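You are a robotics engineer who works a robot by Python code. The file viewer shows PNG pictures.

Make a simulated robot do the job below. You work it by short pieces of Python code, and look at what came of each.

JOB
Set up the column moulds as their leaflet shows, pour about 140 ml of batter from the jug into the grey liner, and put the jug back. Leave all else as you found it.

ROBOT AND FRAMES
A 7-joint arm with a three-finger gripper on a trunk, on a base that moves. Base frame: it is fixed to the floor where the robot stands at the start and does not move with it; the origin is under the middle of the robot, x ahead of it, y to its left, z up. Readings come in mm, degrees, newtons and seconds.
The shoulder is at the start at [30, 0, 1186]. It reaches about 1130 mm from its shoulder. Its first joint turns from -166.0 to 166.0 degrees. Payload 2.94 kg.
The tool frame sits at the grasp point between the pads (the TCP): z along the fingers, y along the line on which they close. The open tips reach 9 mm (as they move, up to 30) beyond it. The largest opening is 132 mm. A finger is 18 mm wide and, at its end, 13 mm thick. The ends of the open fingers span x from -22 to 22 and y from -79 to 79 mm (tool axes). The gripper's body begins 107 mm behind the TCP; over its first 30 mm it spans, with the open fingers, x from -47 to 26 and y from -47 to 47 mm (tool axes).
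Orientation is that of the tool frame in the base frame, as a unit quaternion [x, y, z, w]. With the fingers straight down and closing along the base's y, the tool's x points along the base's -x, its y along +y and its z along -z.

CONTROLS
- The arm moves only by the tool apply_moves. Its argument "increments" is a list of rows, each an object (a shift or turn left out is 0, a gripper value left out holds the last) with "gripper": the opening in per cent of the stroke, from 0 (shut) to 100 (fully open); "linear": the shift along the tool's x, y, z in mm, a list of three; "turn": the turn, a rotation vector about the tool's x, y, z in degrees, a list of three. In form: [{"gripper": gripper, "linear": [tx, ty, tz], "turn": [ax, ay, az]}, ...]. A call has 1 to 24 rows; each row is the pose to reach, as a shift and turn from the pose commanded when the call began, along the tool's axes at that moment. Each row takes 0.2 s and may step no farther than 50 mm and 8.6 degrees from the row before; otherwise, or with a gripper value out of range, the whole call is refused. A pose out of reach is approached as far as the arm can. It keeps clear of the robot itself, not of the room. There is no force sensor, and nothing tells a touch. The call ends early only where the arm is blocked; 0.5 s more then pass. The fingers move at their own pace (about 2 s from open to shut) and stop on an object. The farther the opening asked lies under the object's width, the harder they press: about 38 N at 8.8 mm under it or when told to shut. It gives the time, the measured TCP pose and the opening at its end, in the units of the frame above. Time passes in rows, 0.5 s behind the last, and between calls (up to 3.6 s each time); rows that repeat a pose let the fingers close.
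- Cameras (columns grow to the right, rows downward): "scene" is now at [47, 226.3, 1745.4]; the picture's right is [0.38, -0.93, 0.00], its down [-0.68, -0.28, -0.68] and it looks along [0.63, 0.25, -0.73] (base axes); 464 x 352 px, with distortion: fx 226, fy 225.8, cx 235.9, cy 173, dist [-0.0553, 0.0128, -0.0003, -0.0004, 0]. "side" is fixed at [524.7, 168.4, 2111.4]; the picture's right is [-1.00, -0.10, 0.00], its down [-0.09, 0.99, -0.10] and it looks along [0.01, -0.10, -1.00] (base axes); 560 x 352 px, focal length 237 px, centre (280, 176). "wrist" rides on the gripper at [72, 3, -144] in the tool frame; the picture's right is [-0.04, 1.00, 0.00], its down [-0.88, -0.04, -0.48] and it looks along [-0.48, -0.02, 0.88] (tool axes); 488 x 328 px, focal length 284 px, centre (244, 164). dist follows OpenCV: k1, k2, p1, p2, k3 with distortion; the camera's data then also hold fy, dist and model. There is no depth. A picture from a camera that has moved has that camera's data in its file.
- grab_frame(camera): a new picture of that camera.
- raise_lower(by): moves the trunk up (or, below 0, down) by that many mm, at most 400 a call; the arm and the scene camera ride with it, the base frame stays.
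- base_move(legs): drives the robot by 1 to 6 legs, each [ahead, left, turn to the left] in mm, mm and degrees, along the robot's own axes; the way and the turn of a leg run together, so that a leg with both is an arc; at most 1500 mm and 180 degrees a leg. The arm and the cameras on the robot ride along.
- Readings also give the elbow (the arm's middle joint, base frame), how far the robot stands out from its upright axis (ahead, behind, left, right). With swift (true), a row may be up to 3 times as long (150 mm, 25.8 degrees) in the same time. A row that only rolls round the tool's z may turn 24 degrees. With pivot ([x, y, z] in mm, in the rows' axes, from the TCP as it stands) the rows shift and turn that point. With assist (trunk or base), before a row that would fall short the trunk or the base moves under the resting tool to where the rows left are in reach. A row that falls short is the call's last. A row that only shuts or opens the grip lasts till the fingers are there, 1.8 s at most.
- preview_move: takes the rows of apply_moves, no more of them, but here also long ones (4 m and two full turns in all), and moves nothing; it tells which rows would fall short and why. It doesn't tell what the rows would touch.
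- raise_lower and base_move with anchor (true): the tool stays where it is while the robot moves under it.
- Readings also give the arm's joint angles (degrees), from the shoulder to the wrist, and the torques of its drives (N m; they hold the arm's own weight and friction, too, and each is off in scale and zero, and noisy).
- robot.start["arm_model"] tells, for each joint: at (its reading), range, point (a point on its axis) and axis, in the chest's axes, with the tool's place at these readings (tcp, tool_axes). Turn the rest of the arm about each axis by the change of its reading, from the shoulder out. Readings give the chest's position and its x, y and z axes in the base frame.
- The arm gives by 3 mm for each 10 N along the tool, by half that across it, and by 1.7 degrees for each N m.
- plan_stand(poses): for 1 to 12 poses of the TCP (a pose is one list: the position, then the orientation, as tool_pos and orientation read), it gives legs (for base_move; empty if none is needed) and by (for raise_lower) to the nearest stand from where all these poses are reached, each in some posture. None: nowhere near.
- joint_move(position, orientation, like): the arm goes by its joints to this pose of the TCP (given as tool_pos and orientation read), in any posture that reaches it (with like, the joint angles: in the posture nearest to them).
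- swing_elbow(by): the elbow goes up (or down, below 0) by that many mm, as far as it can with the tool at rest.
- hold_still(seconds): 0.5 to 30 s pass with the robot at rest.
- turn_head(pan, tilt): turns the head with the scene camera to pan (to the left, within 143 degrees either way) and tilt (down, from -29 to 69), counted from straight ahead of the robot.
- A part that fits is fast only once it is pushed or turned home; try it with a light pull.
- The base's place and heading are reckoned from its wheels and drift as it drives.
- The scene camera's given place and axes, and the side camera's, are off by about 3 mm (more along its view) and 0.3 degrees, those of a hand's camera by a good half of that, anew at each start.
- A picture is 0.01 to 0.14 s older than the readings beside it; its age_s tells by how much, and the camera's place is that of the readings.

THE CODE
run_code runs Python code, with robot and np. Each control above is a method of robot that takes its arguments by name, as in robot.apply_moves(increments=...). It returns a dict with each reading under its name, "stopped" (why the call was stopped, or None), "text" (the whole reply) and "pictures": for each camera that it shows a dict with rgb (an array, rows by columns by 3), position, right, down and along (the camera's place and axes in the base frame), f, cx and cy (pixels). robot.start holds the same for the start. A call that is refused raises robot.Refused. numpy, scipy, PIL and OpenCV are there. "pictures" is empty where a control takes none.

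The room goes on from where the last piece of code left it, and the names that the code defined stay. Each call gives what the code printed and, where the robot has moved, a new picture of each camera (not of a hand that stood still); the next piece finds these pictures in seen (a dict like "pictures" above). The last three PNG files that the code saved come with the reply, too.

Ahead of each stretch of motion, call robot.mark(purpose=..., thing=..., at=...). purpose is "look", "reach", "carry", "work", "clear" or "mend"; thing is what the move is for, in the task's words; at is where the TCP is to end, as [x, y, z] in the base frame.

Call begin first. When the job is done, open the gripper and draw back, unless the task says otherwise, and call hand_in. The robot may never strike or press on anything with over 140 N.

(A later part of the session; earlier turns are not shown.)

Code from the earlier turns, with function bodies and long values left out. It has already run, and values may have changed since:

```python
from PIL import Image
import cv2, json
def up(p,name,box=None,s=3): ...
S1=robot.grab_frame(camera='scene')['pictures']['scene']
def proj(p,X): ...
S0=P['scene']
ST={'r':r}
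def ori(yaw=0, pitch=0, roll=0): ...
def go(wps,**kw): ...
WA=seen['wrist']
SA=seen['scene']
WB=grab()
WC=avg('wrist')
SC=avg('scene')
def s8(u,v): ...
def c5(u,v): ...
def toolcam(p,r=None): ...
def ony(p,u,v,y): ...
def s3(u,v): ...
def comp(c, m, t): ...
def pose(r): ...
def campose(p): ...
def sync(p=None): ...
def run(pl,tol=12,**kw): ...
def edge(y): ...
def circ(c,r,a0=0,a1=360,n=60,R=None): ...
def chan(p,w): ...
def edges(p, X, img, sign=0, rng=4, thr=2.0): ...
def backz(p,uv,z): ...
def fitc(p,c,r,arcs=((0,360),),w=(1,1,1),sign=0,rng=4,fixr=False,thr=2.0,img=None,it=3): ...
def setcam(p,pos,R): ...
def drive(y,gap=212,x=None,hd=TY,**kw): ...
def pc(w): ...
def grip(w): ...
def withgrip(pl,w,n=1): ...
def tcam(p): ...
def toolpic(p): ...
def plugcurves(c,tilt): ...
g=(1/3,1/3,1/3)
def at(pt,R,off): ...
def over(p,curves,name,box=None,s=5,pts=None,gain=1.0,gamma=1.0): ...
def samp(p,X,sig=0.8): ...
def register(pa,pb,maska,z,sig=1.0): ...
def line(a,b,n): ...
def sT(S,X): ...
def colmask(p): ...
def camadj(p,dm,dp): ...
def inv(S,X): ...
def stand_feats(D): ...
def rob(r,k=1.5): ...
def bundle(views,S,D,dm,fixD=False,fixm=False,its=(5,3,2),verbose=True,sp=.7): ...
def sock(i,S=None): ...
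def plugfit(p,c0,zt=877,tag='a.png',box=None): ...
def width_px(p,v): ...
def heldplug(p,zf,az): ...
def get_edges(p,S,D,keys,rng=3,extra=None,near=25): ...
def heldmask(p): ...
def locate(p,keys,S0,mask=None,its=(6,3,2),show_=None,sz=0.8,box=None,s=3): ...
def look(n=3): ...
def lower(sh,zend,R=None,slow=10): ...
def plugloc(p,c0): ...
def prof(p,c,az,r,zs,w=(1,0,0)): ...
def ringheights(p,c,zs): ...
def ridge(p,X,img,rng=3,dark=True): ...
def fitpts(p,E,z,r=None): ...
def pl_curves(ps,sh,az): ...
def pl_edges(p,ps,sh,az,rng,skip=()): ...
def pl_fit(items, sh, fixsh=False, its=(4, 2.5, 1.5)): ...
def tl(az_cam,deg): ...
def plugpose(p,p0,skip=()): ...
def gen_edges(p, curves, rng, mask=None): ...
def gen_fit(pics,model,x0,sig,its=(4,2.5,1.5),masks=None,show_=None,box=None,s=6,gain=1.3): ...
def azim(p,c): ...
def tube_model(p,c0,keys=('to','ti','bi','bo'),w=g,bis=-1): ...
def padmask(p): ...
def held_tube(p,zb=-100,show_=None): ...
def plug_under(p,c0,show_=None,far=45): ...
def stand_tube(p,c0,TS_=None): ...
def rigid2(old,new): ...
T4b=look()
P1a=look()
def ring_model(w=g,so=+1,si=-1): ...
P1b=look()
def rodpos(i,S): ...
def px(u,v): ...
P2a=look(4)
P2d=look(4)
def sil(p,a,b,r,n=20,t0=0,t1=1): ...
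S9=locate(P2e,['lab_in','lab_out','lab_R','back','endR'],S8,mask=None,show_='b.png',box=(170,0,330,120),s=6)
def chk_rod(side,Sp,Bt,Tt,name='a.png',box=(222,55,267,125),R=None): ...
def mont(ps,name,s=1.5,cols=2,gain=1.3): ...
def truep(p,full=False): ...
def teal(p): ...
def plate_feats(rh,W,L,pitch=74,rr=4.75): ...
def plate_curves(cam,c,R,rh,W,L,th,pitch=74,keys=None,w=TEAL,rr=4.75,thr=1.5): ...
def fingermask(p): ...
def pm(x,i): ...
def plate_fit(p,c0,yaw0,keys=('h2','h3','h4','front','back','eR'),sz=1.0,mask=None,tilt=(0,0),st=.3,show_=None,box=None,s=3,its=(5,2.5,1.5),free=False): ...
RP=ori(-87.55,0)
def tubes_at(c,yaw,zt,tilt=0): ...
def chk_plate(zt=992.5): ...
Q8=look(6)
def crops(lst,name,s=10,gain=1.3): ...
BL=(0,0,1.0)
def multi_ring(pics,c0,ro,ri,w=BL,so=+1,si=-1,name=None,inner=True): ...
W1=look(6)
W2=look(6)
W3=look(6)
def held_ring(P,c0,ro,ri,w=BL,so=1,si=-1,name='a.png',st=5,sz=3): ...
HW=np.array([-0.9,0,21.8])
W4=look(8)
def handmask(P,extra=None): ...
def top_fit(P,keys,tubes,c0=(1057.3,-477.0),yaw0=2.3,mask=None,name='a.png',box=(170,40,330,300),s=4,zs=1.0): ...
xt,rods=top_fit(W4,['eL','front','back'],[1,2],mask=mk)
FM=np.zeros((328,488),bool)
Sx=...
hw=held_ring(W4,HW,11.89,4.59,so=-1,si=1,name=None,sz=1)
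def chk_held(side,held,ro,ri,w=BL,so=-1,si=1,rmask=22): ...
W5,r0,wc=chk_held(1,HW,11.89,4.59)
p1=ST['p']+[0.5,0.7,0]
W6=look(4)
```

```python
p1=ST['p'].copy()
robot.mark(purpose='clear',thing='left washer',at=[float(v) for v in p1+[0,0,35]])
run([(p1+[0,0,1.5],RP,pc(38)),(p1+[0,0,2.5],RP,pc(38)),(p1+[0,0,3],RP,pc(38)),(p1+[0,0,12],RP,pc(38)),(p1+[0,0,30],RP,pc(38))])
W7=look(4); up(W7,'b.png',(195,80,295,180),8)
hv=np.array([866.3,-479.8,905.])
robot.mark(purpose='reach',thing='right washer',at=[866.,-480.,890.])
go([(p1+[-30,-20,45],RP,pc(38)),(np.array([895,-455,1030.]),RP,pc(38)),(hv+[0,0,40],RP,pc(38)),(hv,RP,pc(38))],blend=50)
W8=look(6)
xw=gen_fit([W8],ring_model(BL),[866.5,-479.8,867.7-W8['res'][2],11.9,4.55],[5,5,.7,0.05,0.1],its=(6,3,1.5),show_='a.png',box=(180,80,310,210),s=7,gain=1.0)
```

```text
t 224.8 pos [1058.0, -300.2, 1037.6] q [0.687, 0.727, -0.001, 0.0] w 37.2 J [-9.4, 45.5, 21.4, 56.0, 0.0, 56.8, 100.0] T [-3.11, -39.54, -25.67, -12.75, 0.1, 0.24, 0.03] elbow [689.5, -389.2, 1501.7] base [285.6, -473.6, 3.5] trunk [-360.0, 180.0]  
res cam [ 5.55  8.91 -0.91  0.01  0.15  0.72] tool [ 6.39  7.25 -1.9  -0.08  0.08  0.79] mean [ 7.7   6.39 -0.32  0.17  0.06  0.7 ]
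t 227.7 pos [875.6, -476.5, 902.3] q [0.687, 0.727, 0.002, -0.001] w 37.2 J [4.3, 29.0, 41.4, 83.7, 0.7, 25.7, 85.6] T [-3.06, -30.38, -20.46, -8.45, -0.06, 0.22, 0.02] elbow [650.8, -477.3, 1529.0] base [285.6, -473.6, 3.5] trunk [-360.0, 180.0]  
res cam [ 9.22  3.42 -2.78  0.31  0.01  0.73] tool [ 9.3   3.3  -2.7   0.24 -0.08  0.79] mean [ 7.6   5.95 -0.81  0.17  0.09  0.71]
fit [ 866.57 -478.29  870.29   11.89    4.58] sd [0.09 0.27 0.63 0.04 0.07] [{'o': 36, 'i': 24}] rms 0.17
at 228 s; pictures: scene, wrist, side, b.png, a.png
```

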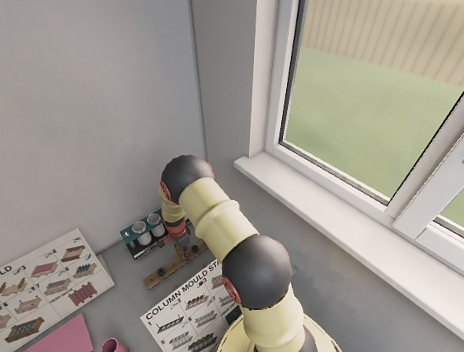

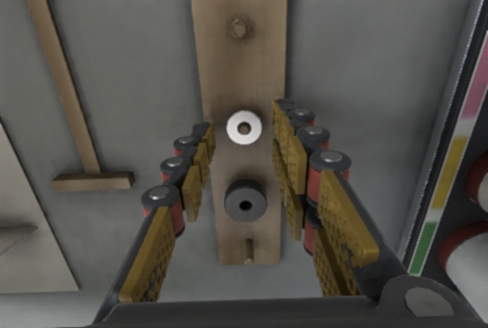

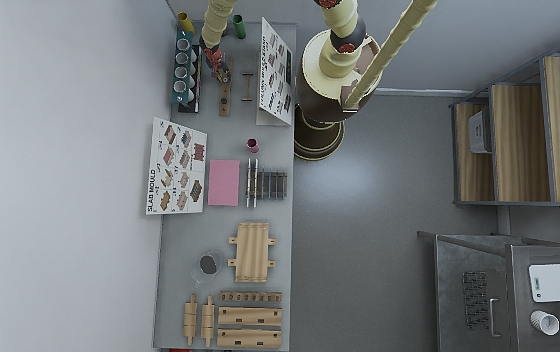

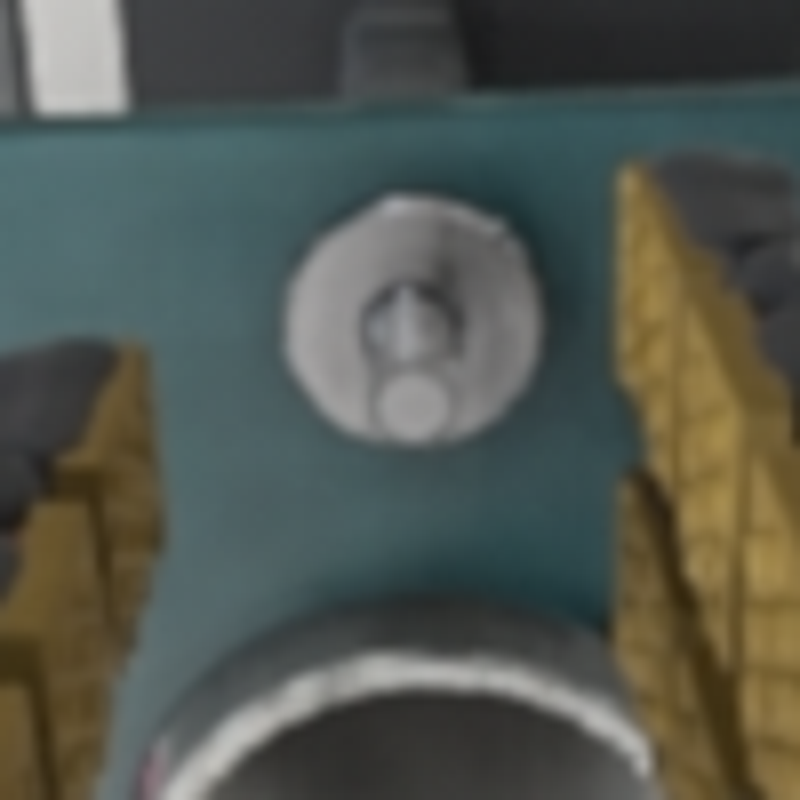

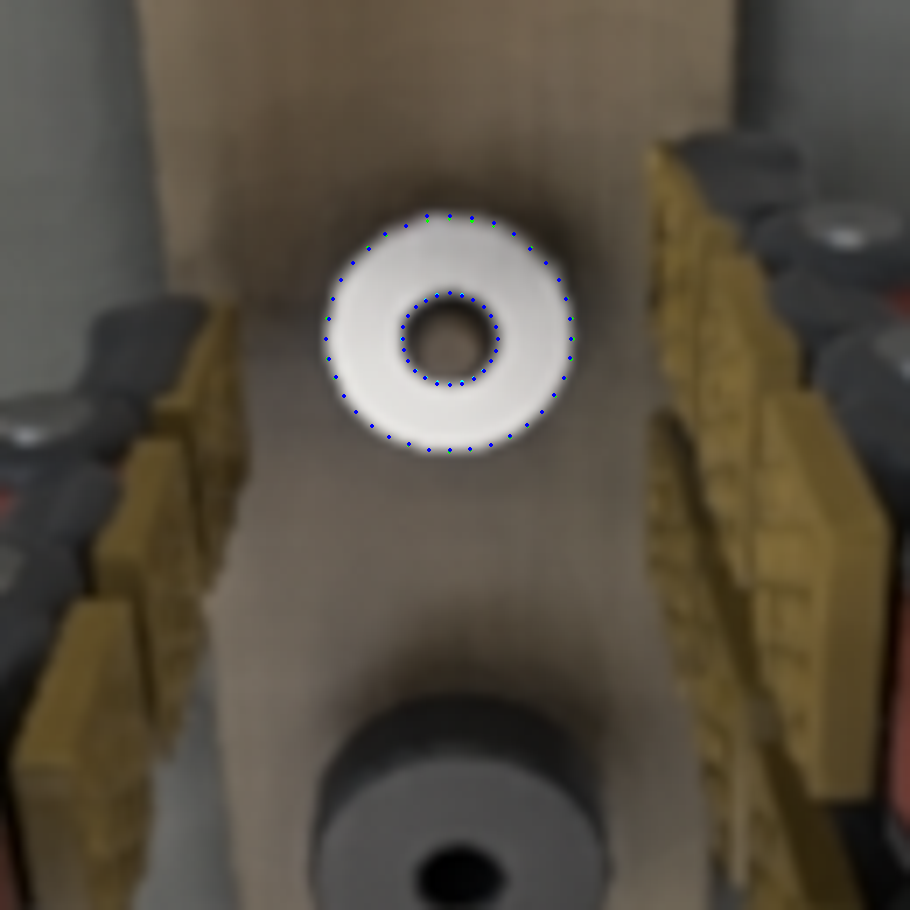

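```python
gp=at([866.55,-478.8,869.6],RP,[-0.7,0.1,21.8]); print(gp)
run([(gp+[0,0,z],RP,pc(w)) for z,w in ((8,36),(2.5,34),(0,32),(0,17))])
robot.mark(purpose='carry',thing='right washer',at=[1064.,-647.,1010.])
run([(gp+[0,0,z],RP,None) for z in (3,8,18,32)])
W9=look(6)
hw=held_ring(W9,HW,11.89,4.59,so=-1,si=1,sz=1.5)
```

```text
[ 866.42 -478.1   891.4 ]
t 229.3 pos [875.4, -473.0, 889.6] q [0.687, 0.726, 0.001, -0.003] w 22.9 J [4.0, 30.6, 41.6, 82.7, 0.5, 25.0, 86.3] T [-2.74, -29.87, -20.95, -8.33, 0.12, 0.18, 0.0] elbow [657.7, -475.6, 1518.7] base [285.6, -473.6, 3.5] trunk [-360.0, 180.0]  
t 231.2 pos [874.9, -473.7, 920.7] q [0.687, 0.726, 0.001, -0.002] w 22.9 J [4.0, 27.0, 40.8, 84.8, 0.4, 27.3, 86.2] T [-2.88, -30.14, -21.33, -8.93, 0.14, 0.26, -0.01] elbow [643.3, -473.5, 1541.6] base [285.6, -473.6, 3.5] trunk [-360.0, 180.0]  
res cam [ 8.71  4.7  -0.97  0.22  0.04  0.71] tool [ 8.48  4.4  -2.7   0.24  0.09  0.71] mean [ 7.69  6.03 -0.8   0.16  0.11  0.71]
fit [-2.01 -0.16 22.35 -0.82 -0.24] sd [0.5  0.1  1.14 2.25 1.83] [{'o': 36, 'i': 24}] rms 0.28
at 231 s; pictures: scene, wrist, side, a.png
```

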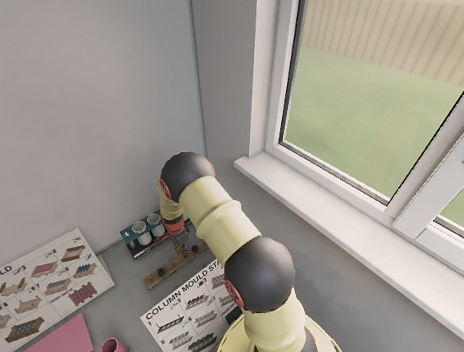

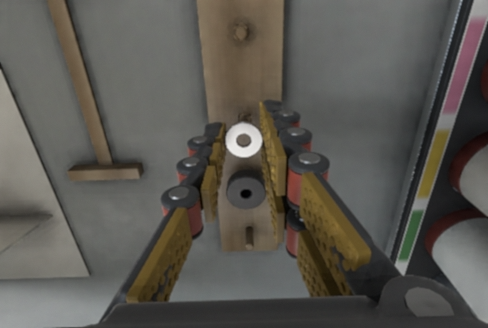

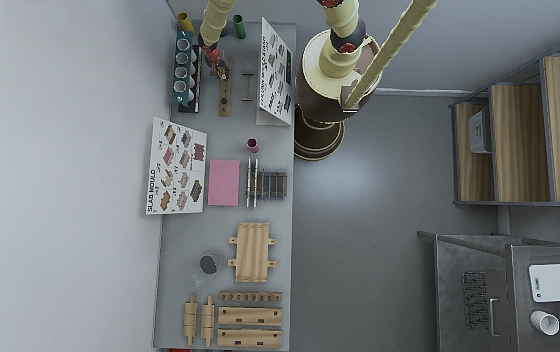

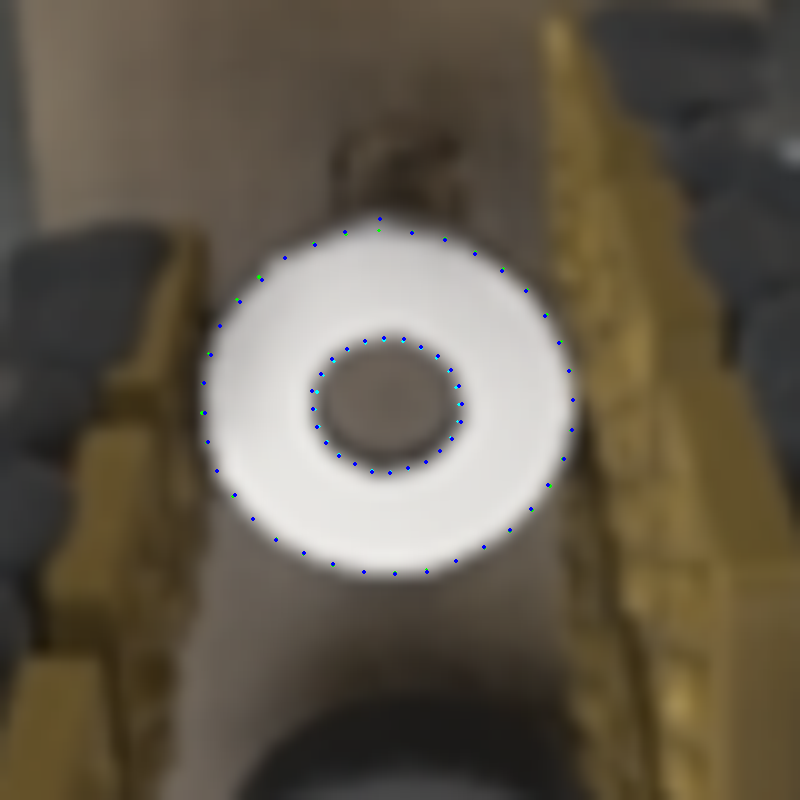

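```python
HW=np.array([-1.8,-0.15,22.0])
RR=np.array([1064.3,-646.8])
hv=at([*RR,1001.5+9],RP,HW); print(hv)
go([(np.array([900,-505,1035.]),RP),(np.array([1050,-635,1058.]),RP),(hv+[0,0,10],RP),(hv,RP)],blend=40)
def chk_held(side,held,ro,ri,w=BL,so=-1,si=1,rmask=22,gain=1.1):
    P=look(8)
    mk=handmask(P,(244,138,rmask))
    if side>0: x,rods=top_fit(P,['eL','front','back'],[1,2],mask=mk,name='a.png',c0=(1057.5,-479))
    else: x,rods=top_fit(P,['eR','front','back'],[4],mask=mk,name='a.png',c0=(1057.5,-476.8),box=(160,0,330,200))
    h=held_ring(P,held,ro,ri,w=w,so=so,si=si,name=None,sz=1); wc=ST['p']+ST['R'].apply(h[:3]); print('held',wc)
    r0=rods[0 if side>0 else 1]
    over(P,[circ(r0,4,n=24),circ(r0+[0,0,20],3.1,n=24),circ(np.r_[wc[:2],r0[2]+20],3.1,n=24)],'b.png',(219,105,269,165),16,gain=gain)
    return P,r0,wc
W10,r0,wc=chk_held(-1,HW,11.89,4.59)
```

```text
[1064.37 -645.   1032.5 ]
t 234.2 pos [1077.0, -638.9, 1028.8] q [0.687, 0.727, 0.001, -0.002] w 22.9 J [16.3, 49.5, 19.7, 52.0, 0.4, 58.5, 74.2] T [-3.65, -38.96, -25.63, -14.11, 0.01, 0.32, 0.09] elbow [699.8, -557.7, 1481.3] base [285.6, -473.6, 3.5] trunk [-360.0, 180.0]  
res cam [13.    5.62 -2.89  0.23  0.05  0.68] tool [12.63  6.1  -3.7   0.24  0.09  0.79] mean [ 8.23  6.1  -1.14  0.16  0.09  0.71]
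fit [1055.77 -476.3   982.9     2.51   -0.17] sd [0.43 0.13 0.44 0.21 0.14] [{'front': 12, 'back': 10, 't4': 42, 'ti4': 43}] rms 0.51
rods [1048.33 -306.47  982.4 ] [1063.21 -646.14  983.41]
fit [-1.72 -0.16 22.19 -5.27 -0.87] sd [0.41 0.12 0.9  2.66 1.92] [{'o': 35, 'i': 24}] rms 0.49
held [1064.29 -646.72 1010.31]
at 234 s; pictures: scene, wrist, side, a.png, b.png
```

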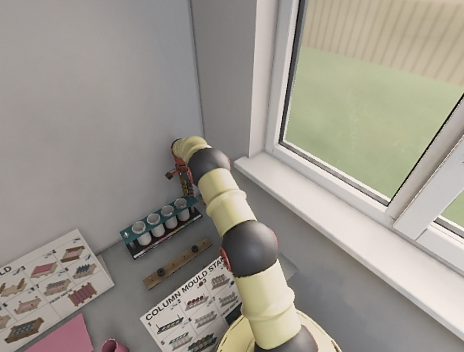

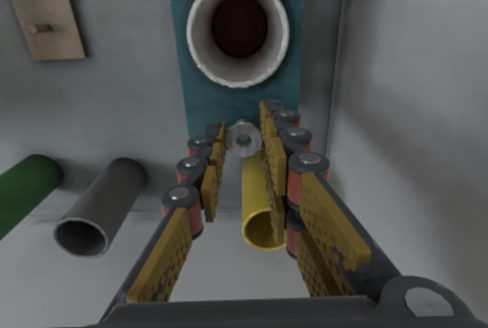

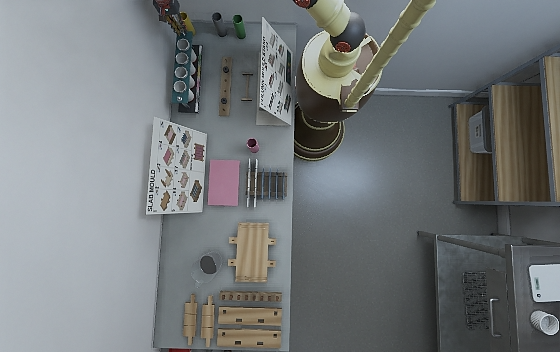

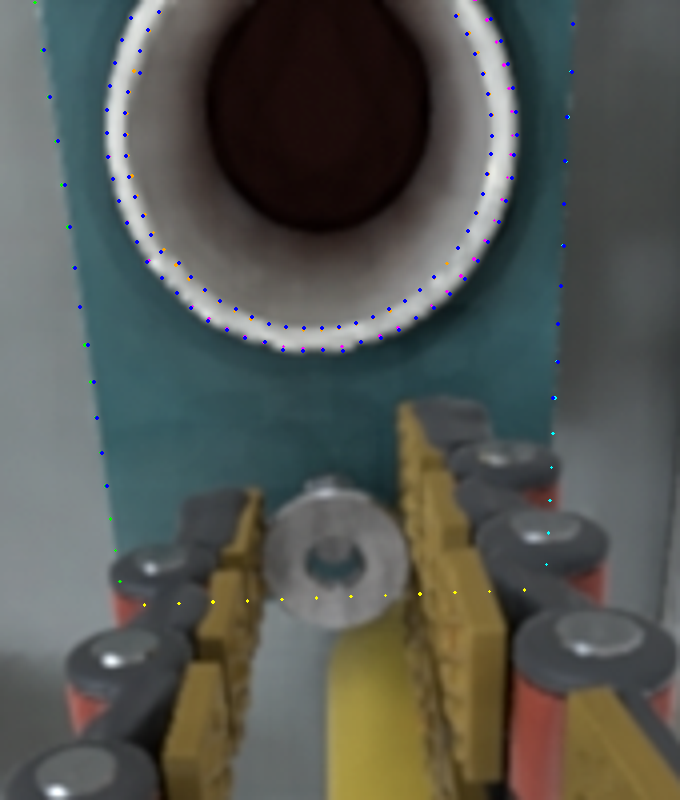

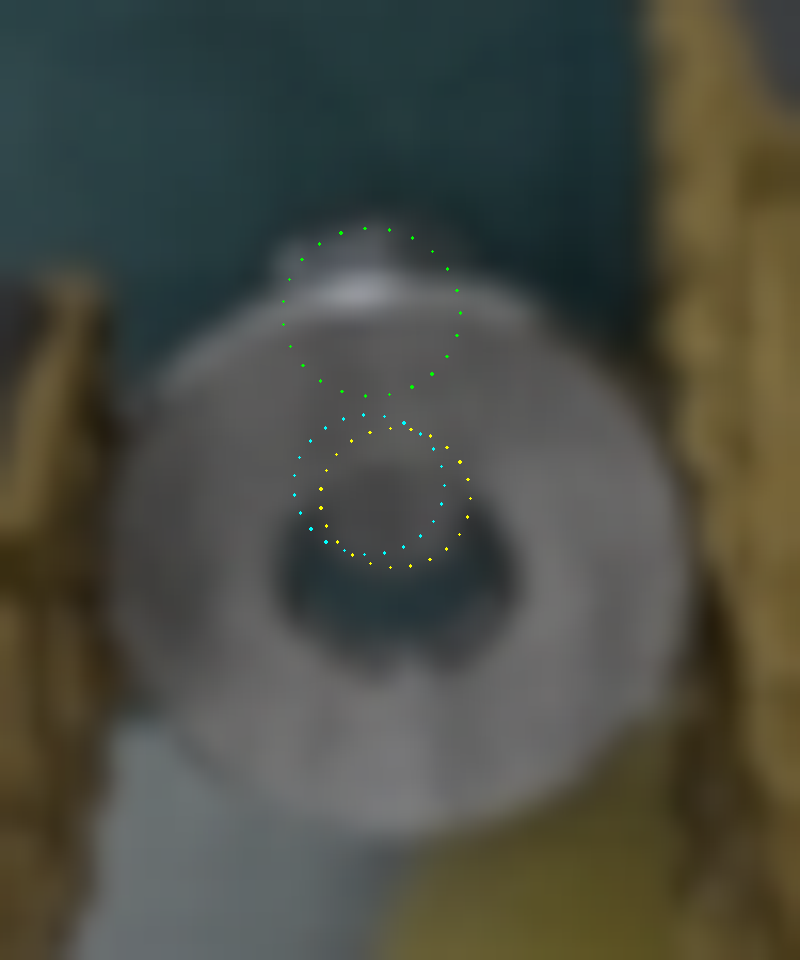

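```python
p1=ST['p']+[-0.6,0.3,0]
run([(np.r_[p1[:2],z],RP,None) for z in (1030.5,1028,1025,1021,1016,1013.5,1012.5)])
W11=look(4); up(W11,'a.png',(195,90,295,190),8)
```

```text
t 236.6 pos [1076.4, -638.2, 1010.6] q [0.687, 0.727, 0.002, 0.0] w 22.9 J [16.2, 50.1, 20.5, 52.2, 0.4, 56.6, 74.2] T [-2.73, -40.26, -24.84, -12.5, 0.16, 1.06, -0.03] elbow [702.1, -555.4, 1472.7] base [285.6, -473.6, 3.5] trunk [-360.0, 180.0]  
res cam [11.63  6.64 -2.84  0.28 -0.11  0.79] tool [12.63  6.5  -1.9   0.17 -0.16  0.79] mean [ 8.79  6.38 -1.37  0.17  0.06  0.73]
at 237 s; pictures: scene, wrist, side, a.png
```

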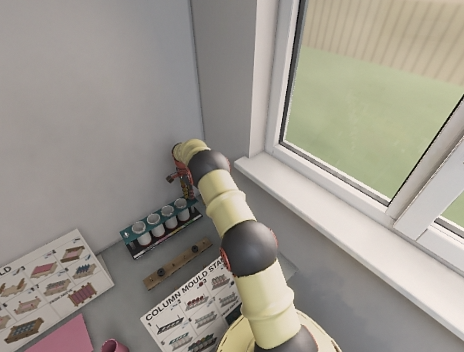

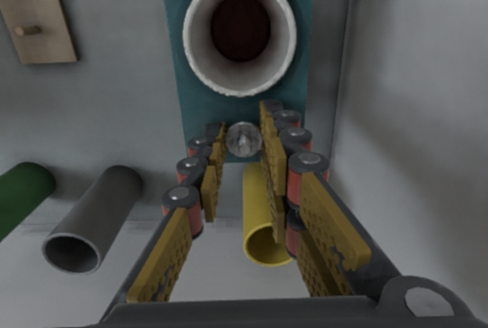

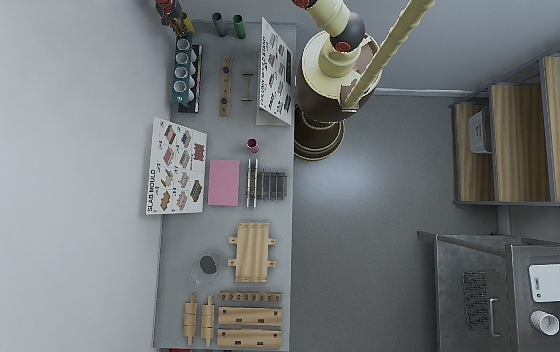

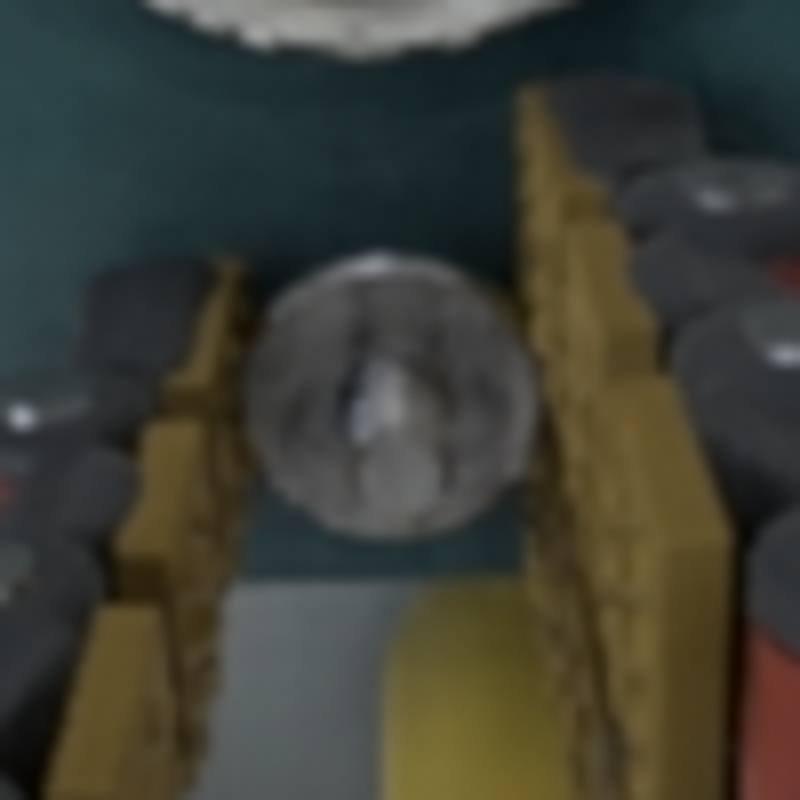

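```python
def nb(p,c,h=28):
    uv=proj(p,np.array([c]))[0].astype(int); return (p,(uv[0]-h,uv[1]-h,uv[0]+h,uv[1]+h))
NL=np.array([862.2,-358.5,876]); NR=np.array([868,-537,876.])
crops([nb(W6,NL),nb(W6,NR),nb(Q8,NR),nb(W8,NR),nb(W2,NR),nb(P1b,NR)],'a.png',s=8,gain=2.0)
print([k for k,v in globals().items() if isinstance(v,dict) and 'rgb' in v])
```

```text
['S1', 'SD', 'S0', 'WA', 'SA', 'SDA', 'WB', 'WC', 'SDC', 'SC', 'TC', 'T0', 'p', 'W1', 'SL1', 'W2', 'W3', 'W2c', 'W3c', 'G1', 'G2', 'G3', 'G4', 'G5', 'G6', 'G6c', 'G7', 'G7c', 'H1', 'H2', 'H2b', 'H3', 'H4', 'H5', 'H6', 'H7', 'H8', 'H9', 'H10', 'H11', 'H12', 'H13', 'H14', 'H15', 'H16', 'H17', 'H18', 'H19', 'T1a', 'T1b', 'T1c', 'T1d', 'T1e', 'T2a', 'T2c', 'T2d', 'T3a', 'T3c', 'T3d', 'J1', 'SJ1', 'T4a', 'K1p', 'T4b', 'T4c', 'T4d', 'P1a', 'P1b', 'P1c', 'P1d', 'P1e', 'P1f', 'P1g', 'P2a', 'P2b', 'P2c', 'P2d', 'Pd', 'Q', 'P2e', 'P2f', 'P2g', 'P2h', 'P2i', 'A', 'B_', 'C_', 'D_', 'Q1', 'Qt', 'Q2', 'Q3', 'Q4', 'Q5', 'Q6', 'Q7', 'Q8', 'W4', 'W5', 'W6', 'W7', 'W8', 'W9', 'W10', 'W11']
at 237 s; pictures: a.png
```

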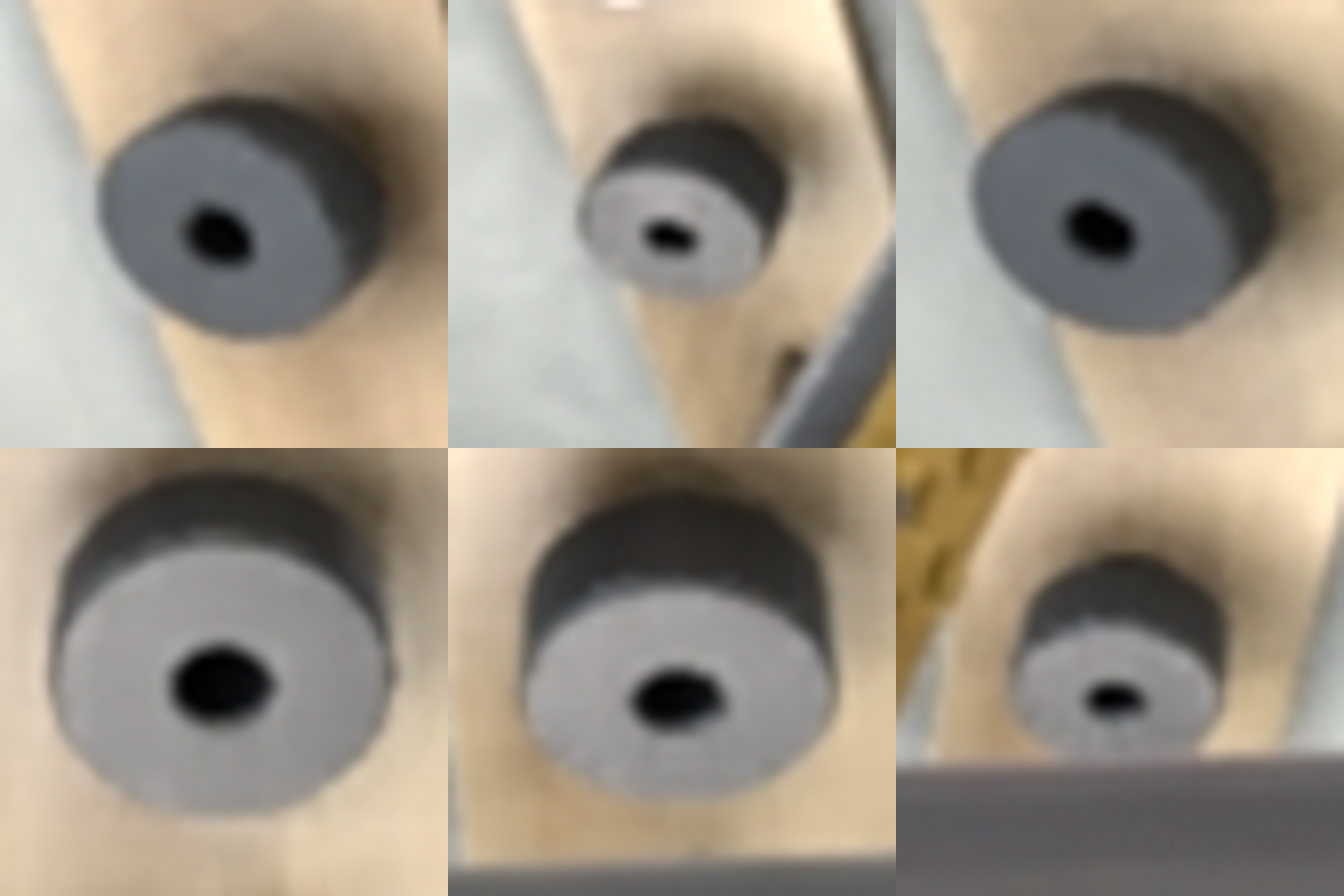

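```python
RDW=(1.0,0,0)
def nut_curves(p,c,r,h,rb,R=None,keys='tbi'):
    az=azim(p,c); d={}
    if 't' in keys: d['t']=(circ(c,r,az+95,az+265,24,R),RDW,-1,2)
    if 'b' in keys: d['b']=(circ(np.array(c)-[0,0,h],r,az-80,az+80,24,R),RDW,-1,2)
    if 'i' in keys: d['i']=(circ(c,rb,0,345,24,R),g,-1,2)
    return d
def multi_nut(pics,c0,name=None):
    def m(x,i):
        off=np.zeros(3) if i==0 else x[6+3*(i-1):6+3*i]
        return nut_curves(pics[i],x[:3]+off,*x[3:6])
    uv=proj(pics[-1],np.array([c0]))[0].astype(int)
    return gen_fit(pics,m,[*c0,15,12,4.6]+[0]*(3*len(pics)-3),[5,5,10,2,5,1]+[.8]*(3*len(pics)-3),its=(5,3,1.5),show_=name,box=(uv[0]-35,uv[1]-35,uv[0]+35,uv[1]+35),s=10)
nr=multi_nut([truep(p) for p in (P2a,P2d,W6,Q8,P1a,W2,W1,W8)],[877,-532,878],'a.png')
nl=multi_nut([truep(p) for p in (W1,W2,W6,W4,T4b,W3)],[868.5,-354,878],'b.png')
```

```text
fit [ 877.02 -531.79  877.33   15.89   11.62    4.09    1.56    0.44    0.13    0.19   -0.5     0.26   -0.59   -0.16    0.09   -0.67    0.73   -1.04
    0.77   -0.08    0.27    0.23    0.16   -0.17    0.57    0.23   -0.2 ] sd [0.12 0.13 0.51 0.07 0.2  0.06 0.18 0.17 0.75 0.39 0.58 0.57 0.48 0.34 0.6  0.24 0.62 0.6  0.18 0.6  0.55 0.19 0.57 0.58 0.17 0.44 0.58] [{'t': 24, 'b': 22, 'i': 24}, {'t': 24, 'b': 21, 'i': 24}, {'t': 24, 'b': 24, 'i': 24}, {'t': 24, 'b': 24, 'i': 24}, {'t': 19, 'b': 24, 'i': 24}, {'t': 24, 'b': 23, 'i': 24}, {'t': 19, 'b': 24, 'i': 24}, {'t': 24, 'b': 24, 'i': 24}] rms 0.3
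fit [ 869.34 -353.09  879.35   16.02   10.48    3.81    0.47    0.42    0.51    0.76   -0.28   -0.62    0.38   -0.52   -0.33    0.23    0.26   -0.36
    1.06   -0.14    0.45] sd [0.1  0.11 0.85 0.09 0.39 0.07 0.13 0.14 0.61 0.54 0.36 0.67 0.52 0.35 0.68 0.47 0.21 0.71 0.14 0.15 0.68] [{'t': 24, 'b': 11, 'i': 17}, {'t': 24, 'b': 10, 'i': 14}, {'t': 24, 'b': 23, 'i': 24}, {'t': 24, 'b': 24, 'i': 24}, {'t': 24, 'b': 20, 'i': 24}, {'t': 22, 'b': 10, 'i': 19}] rms 0.33
at 237 s; pictures: a.png, b.png
```

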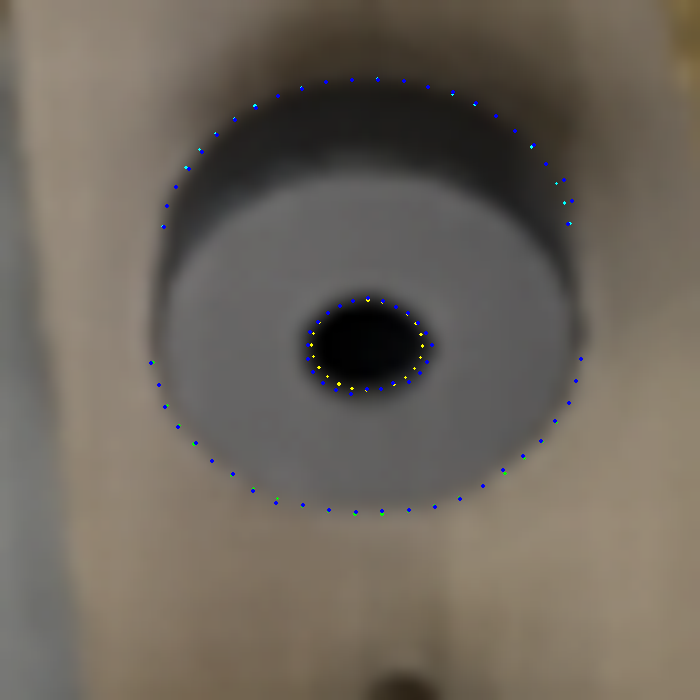

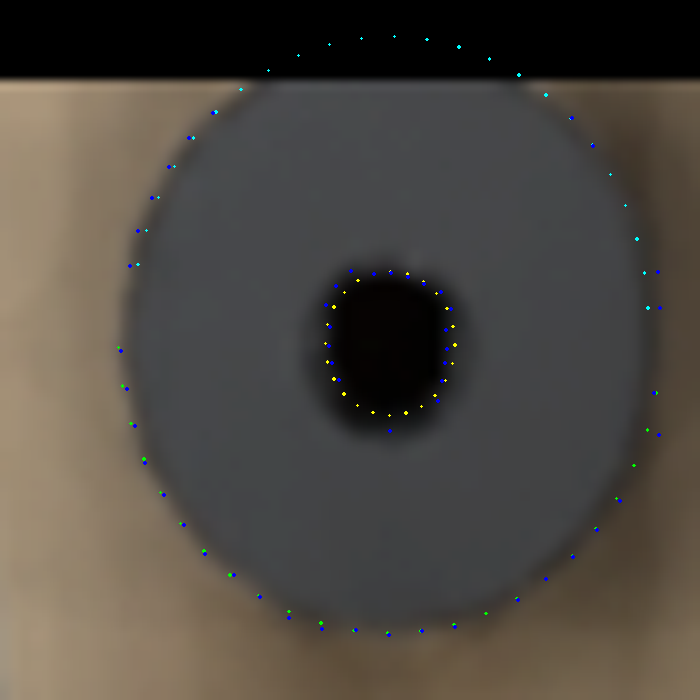

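```python
mont([WA,WB,WC],'a.png',s=1.5,cols=2,gain=1.0)
mont([S1,S0,SA,SC],'b.png',s=1.5,cols=2,gain=1.0)
```

```text
at 237 s; pictures: a.png, b.png
```

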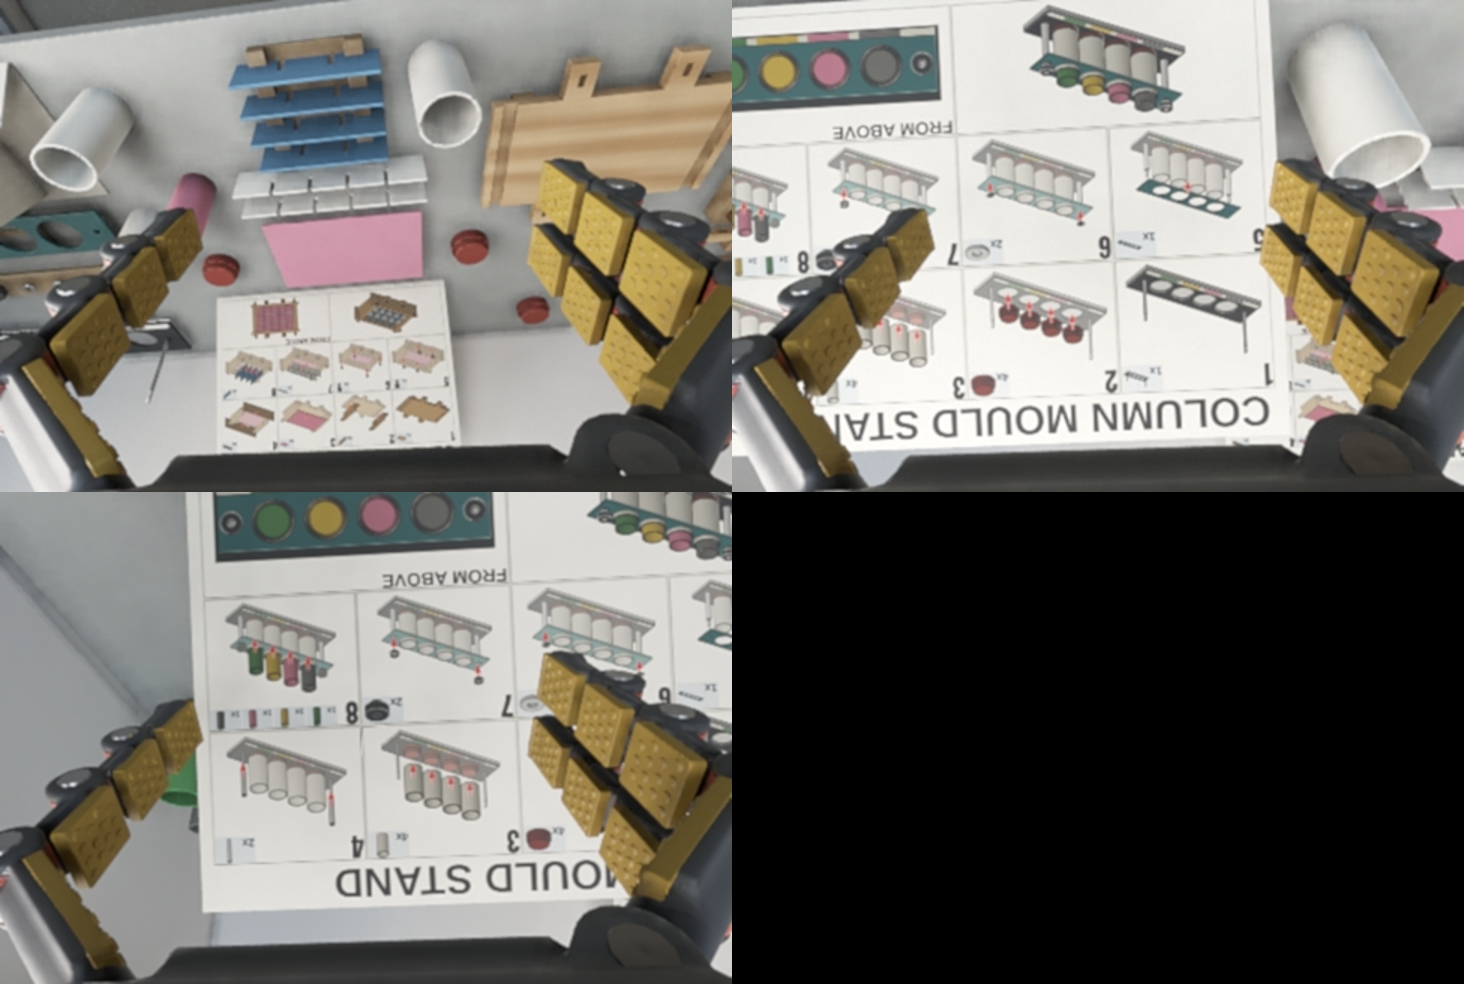

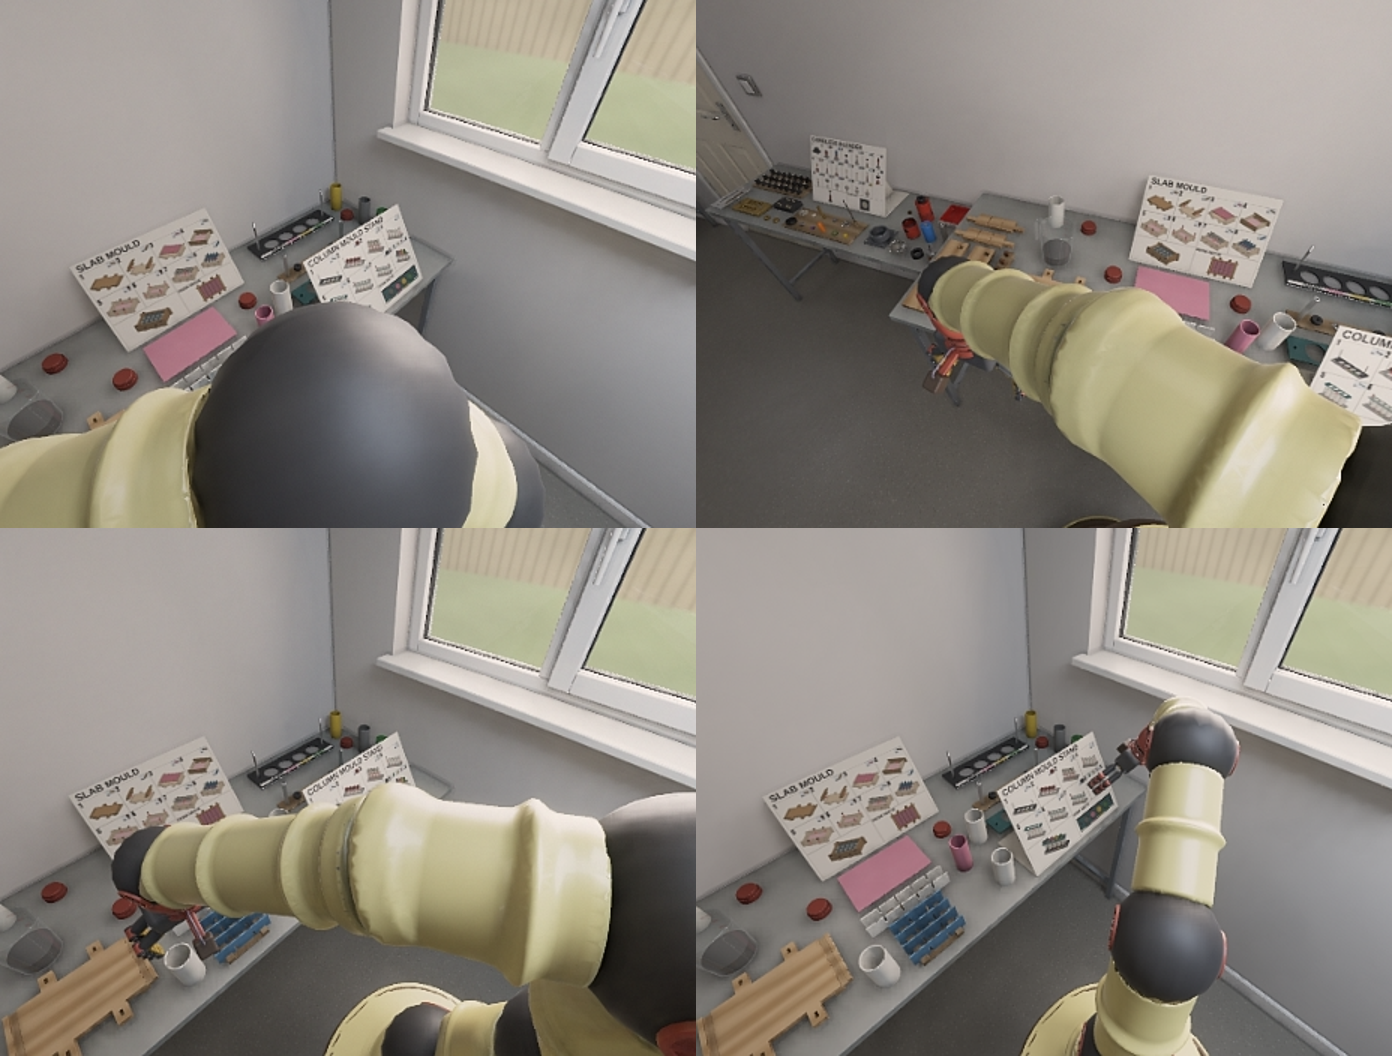

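```python
def cr(p,b,s,rot=True,gain=1.0,gamma=1.0):
    a=(255*np.clip(p['rgb']*gain/255,0,1)**gamma).astype(np.uint8)
    im=Image.fromarray(a).crop(b); im=im.resize((im.width*s,im.height*s),Image.LANCZOS); return im.rotate(180) if rot else im
cr(WC,(235,60,345,160),10,gamma=0.7).save('a.png')
cr(WB,(185,0,315,85),9,gamma=0.8).save('b.png')
cr(WC,(385,0,488,50),10,gamma=0.8).save('c.png')
```

```text
at 237 s; pictures: a.png, b.png, c.png
```

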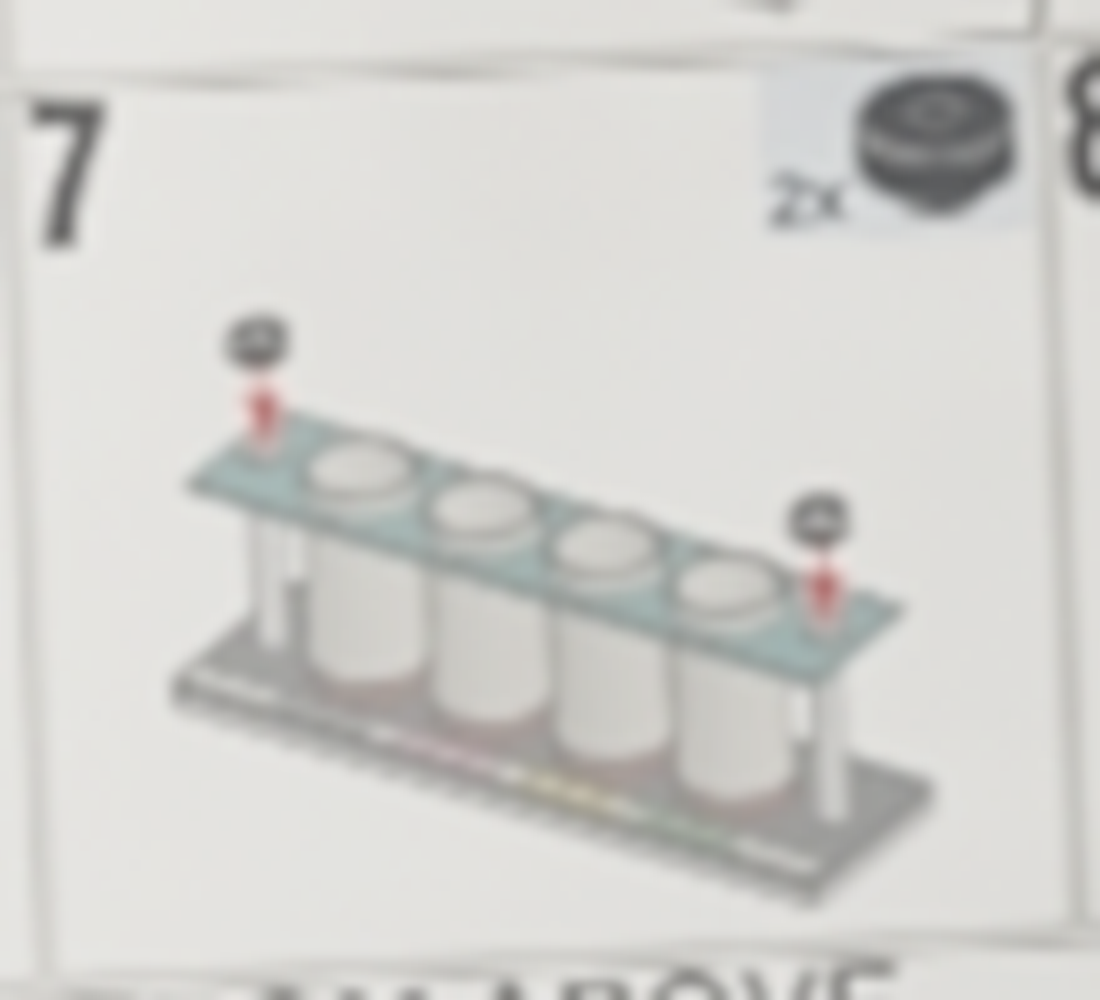

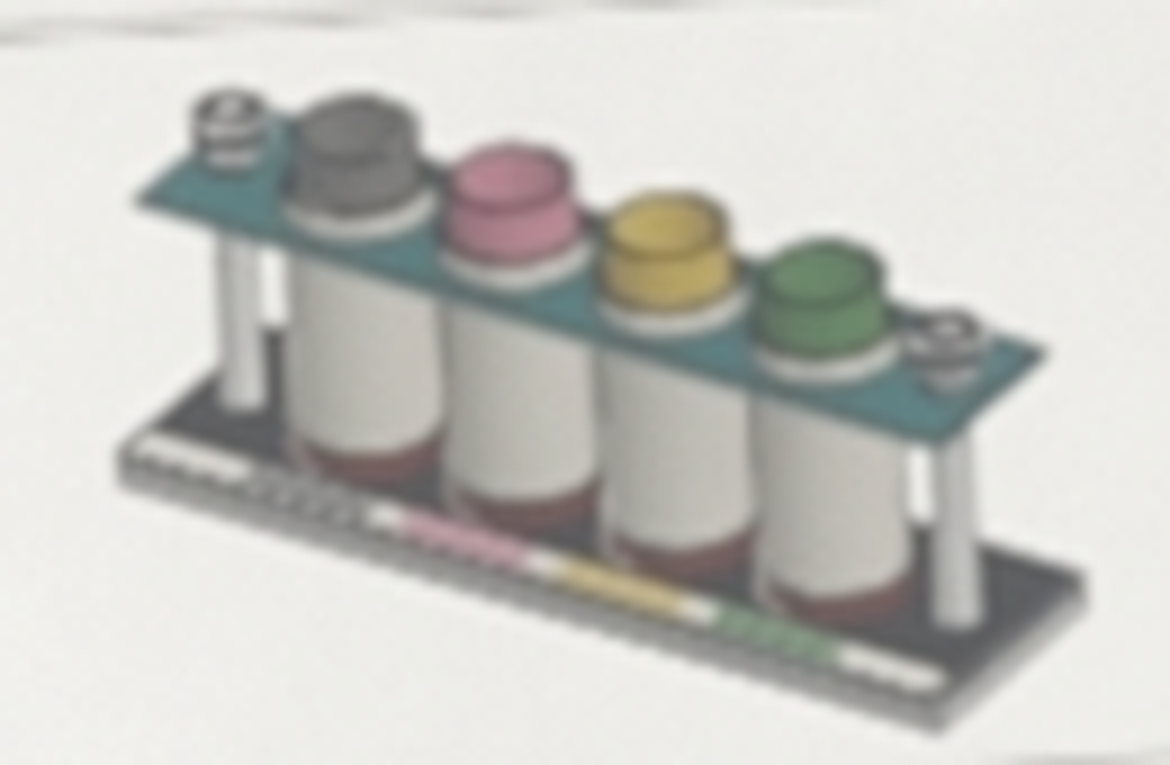

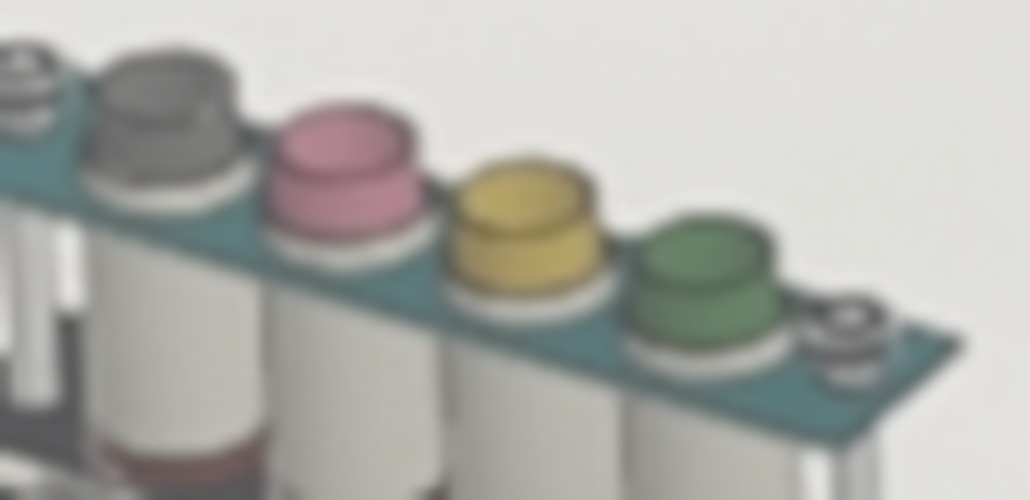

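```python
p1=ST['p'].copy()
robot.mark(purpose='clear',thing='right washer',at=[float(v) for v in p1+[0,0,35]])
run([(p1+[0,0,1.5],RP,pc(38)),(p1+[0,0,2.5],RP,pc(38)),(p1+[0,0,3],RP,pc(38)),(p1+[0,0,12],RP,pc(38)),(p1+[0,0,30],RP,pc(38))])
W12=look(8); up(W12,'b.png',(195,80,295,180),8)
print({k:v for k,v in ST['r'].items() if k not in('text','pictures')})
RN=ori(12,0)
hv=np.array([867.8,-536,918.])
robot.mark(purpose='reach',thing='right thumb nut',at=[868.,-536.,900.])
go([(p1+[-30,18,45],ori(-72,0),pc(46)),(np.array([895,-552,1030.]),ori(-15,0),pc(46)),(hv+[0,0,30],RN,pc(46)),(hv,RN,pc(46))],blend=50,w=8.4)
N1=look(6)
def nut_fit(P,c0,name='a.png',sz=.7,keys='tbi',rng=(5,3,1.5)):
    uv=proj(P,np.array([c0]))[0].astype(int)
    return gen_fit([P],lambda x,i:nut_curves(P,x[:3],15.9,11.7,4.1,keys=keys),c0,[5,5,sz],its=rng,show_=name,box=(uv[0]-50,uv[1]-50,uv[0]+50,uv[1]+50),s=8)
xn=nut_fit(N1,[867.8,-536,877.6-N1['res'][2]])
```

```text
t 238.1 pos [1074.3, -638.3, 1041.8] q [0.687, 0.727, 0.003, -0.001] w 37.8 J [16.3, 48.1, 19.8, 52.9, 0.4, 58.8, 74.1] T [-3.61, -39.82, -26.19, -13.69, 0.09, 0.21, 0.03] elbow [697.9, -558.2, 1490.9] base [285.6, -473.6, 3.5] trunk [-360.0, 180.0]  
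res cam [10.15  7.3  -0.38  0.3  -0.09  0.6 ] tool [10.53  6.4  -0.7   0.33 -0.16  0.79] mean [ 9.23  6.24 -1.47  0.19  0.02  0.73]
{'stopped': None, 'time_s': 238.1, 'tool_pos': [1074.3, -638.3, 1041.8], 'orientation': [0.687, 0.727, 0.003, -0.001], 'gripper_width': 37.8, 'joint angles': [16.3, 48.1, 19.8, 52.9, 0.4, 58.8, 74.1], 'joint torques': [-3.61, -39.82, -26.19, -13.69, 0.09, 0.21, 0.03], 'elbow': [697.9, -558.2, 1490.9], "joints allow a turn about the tool's z of": [90.0, -240.0], 'trunk travel left (down, up)': [-360.0, 180.0], 'robot x, y, heading': [285.6, -473.6, 3.5], 'stands out': [831.0, 270.0, 270.0, 270.0], 'chest position': [296.7, -475.2, 1295.9], 'chest axes': [[0.9978, 0.0666, -0.0061], [-0.0666, 0.9978, 0.0008], [0.0061, -0.0004, 1.0]], 'head pan, tilt': [-41.9, 42.0]}
t 241.9 pos [878.0, -532.0, 917.3] q [-0.112, 0.994, 0.003, 0.001] w 45.8 J [10.1, 28.0, 40.7, 83.7, 0.6, 27.1, -19.6] T [-3.11, -29.97, -20.96, -9.05, 0.19, 0.31, 0.05] elbow [647.2, -509.7, 1535.6] base [285.6, -473.6, 3.5] trunk [-360.0, 180.0]  
res cam [10.13  1.97 -2.55  0.18 -0.09  0.7 ] tool [10.2   4.   -0.7   0.35 -0.08  0.86] mean [ 9.51  5.68 -1.58  0.2  -0.01  0.74]
fit [ 867.75 -534.68  878.77] sd [0.23 0.11 0.56] [{'t': 23, 'b': 24, 'i': 24}] rms 0.26
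at 242 s; pictures: scene, wrist, side, b.png, a.png
```

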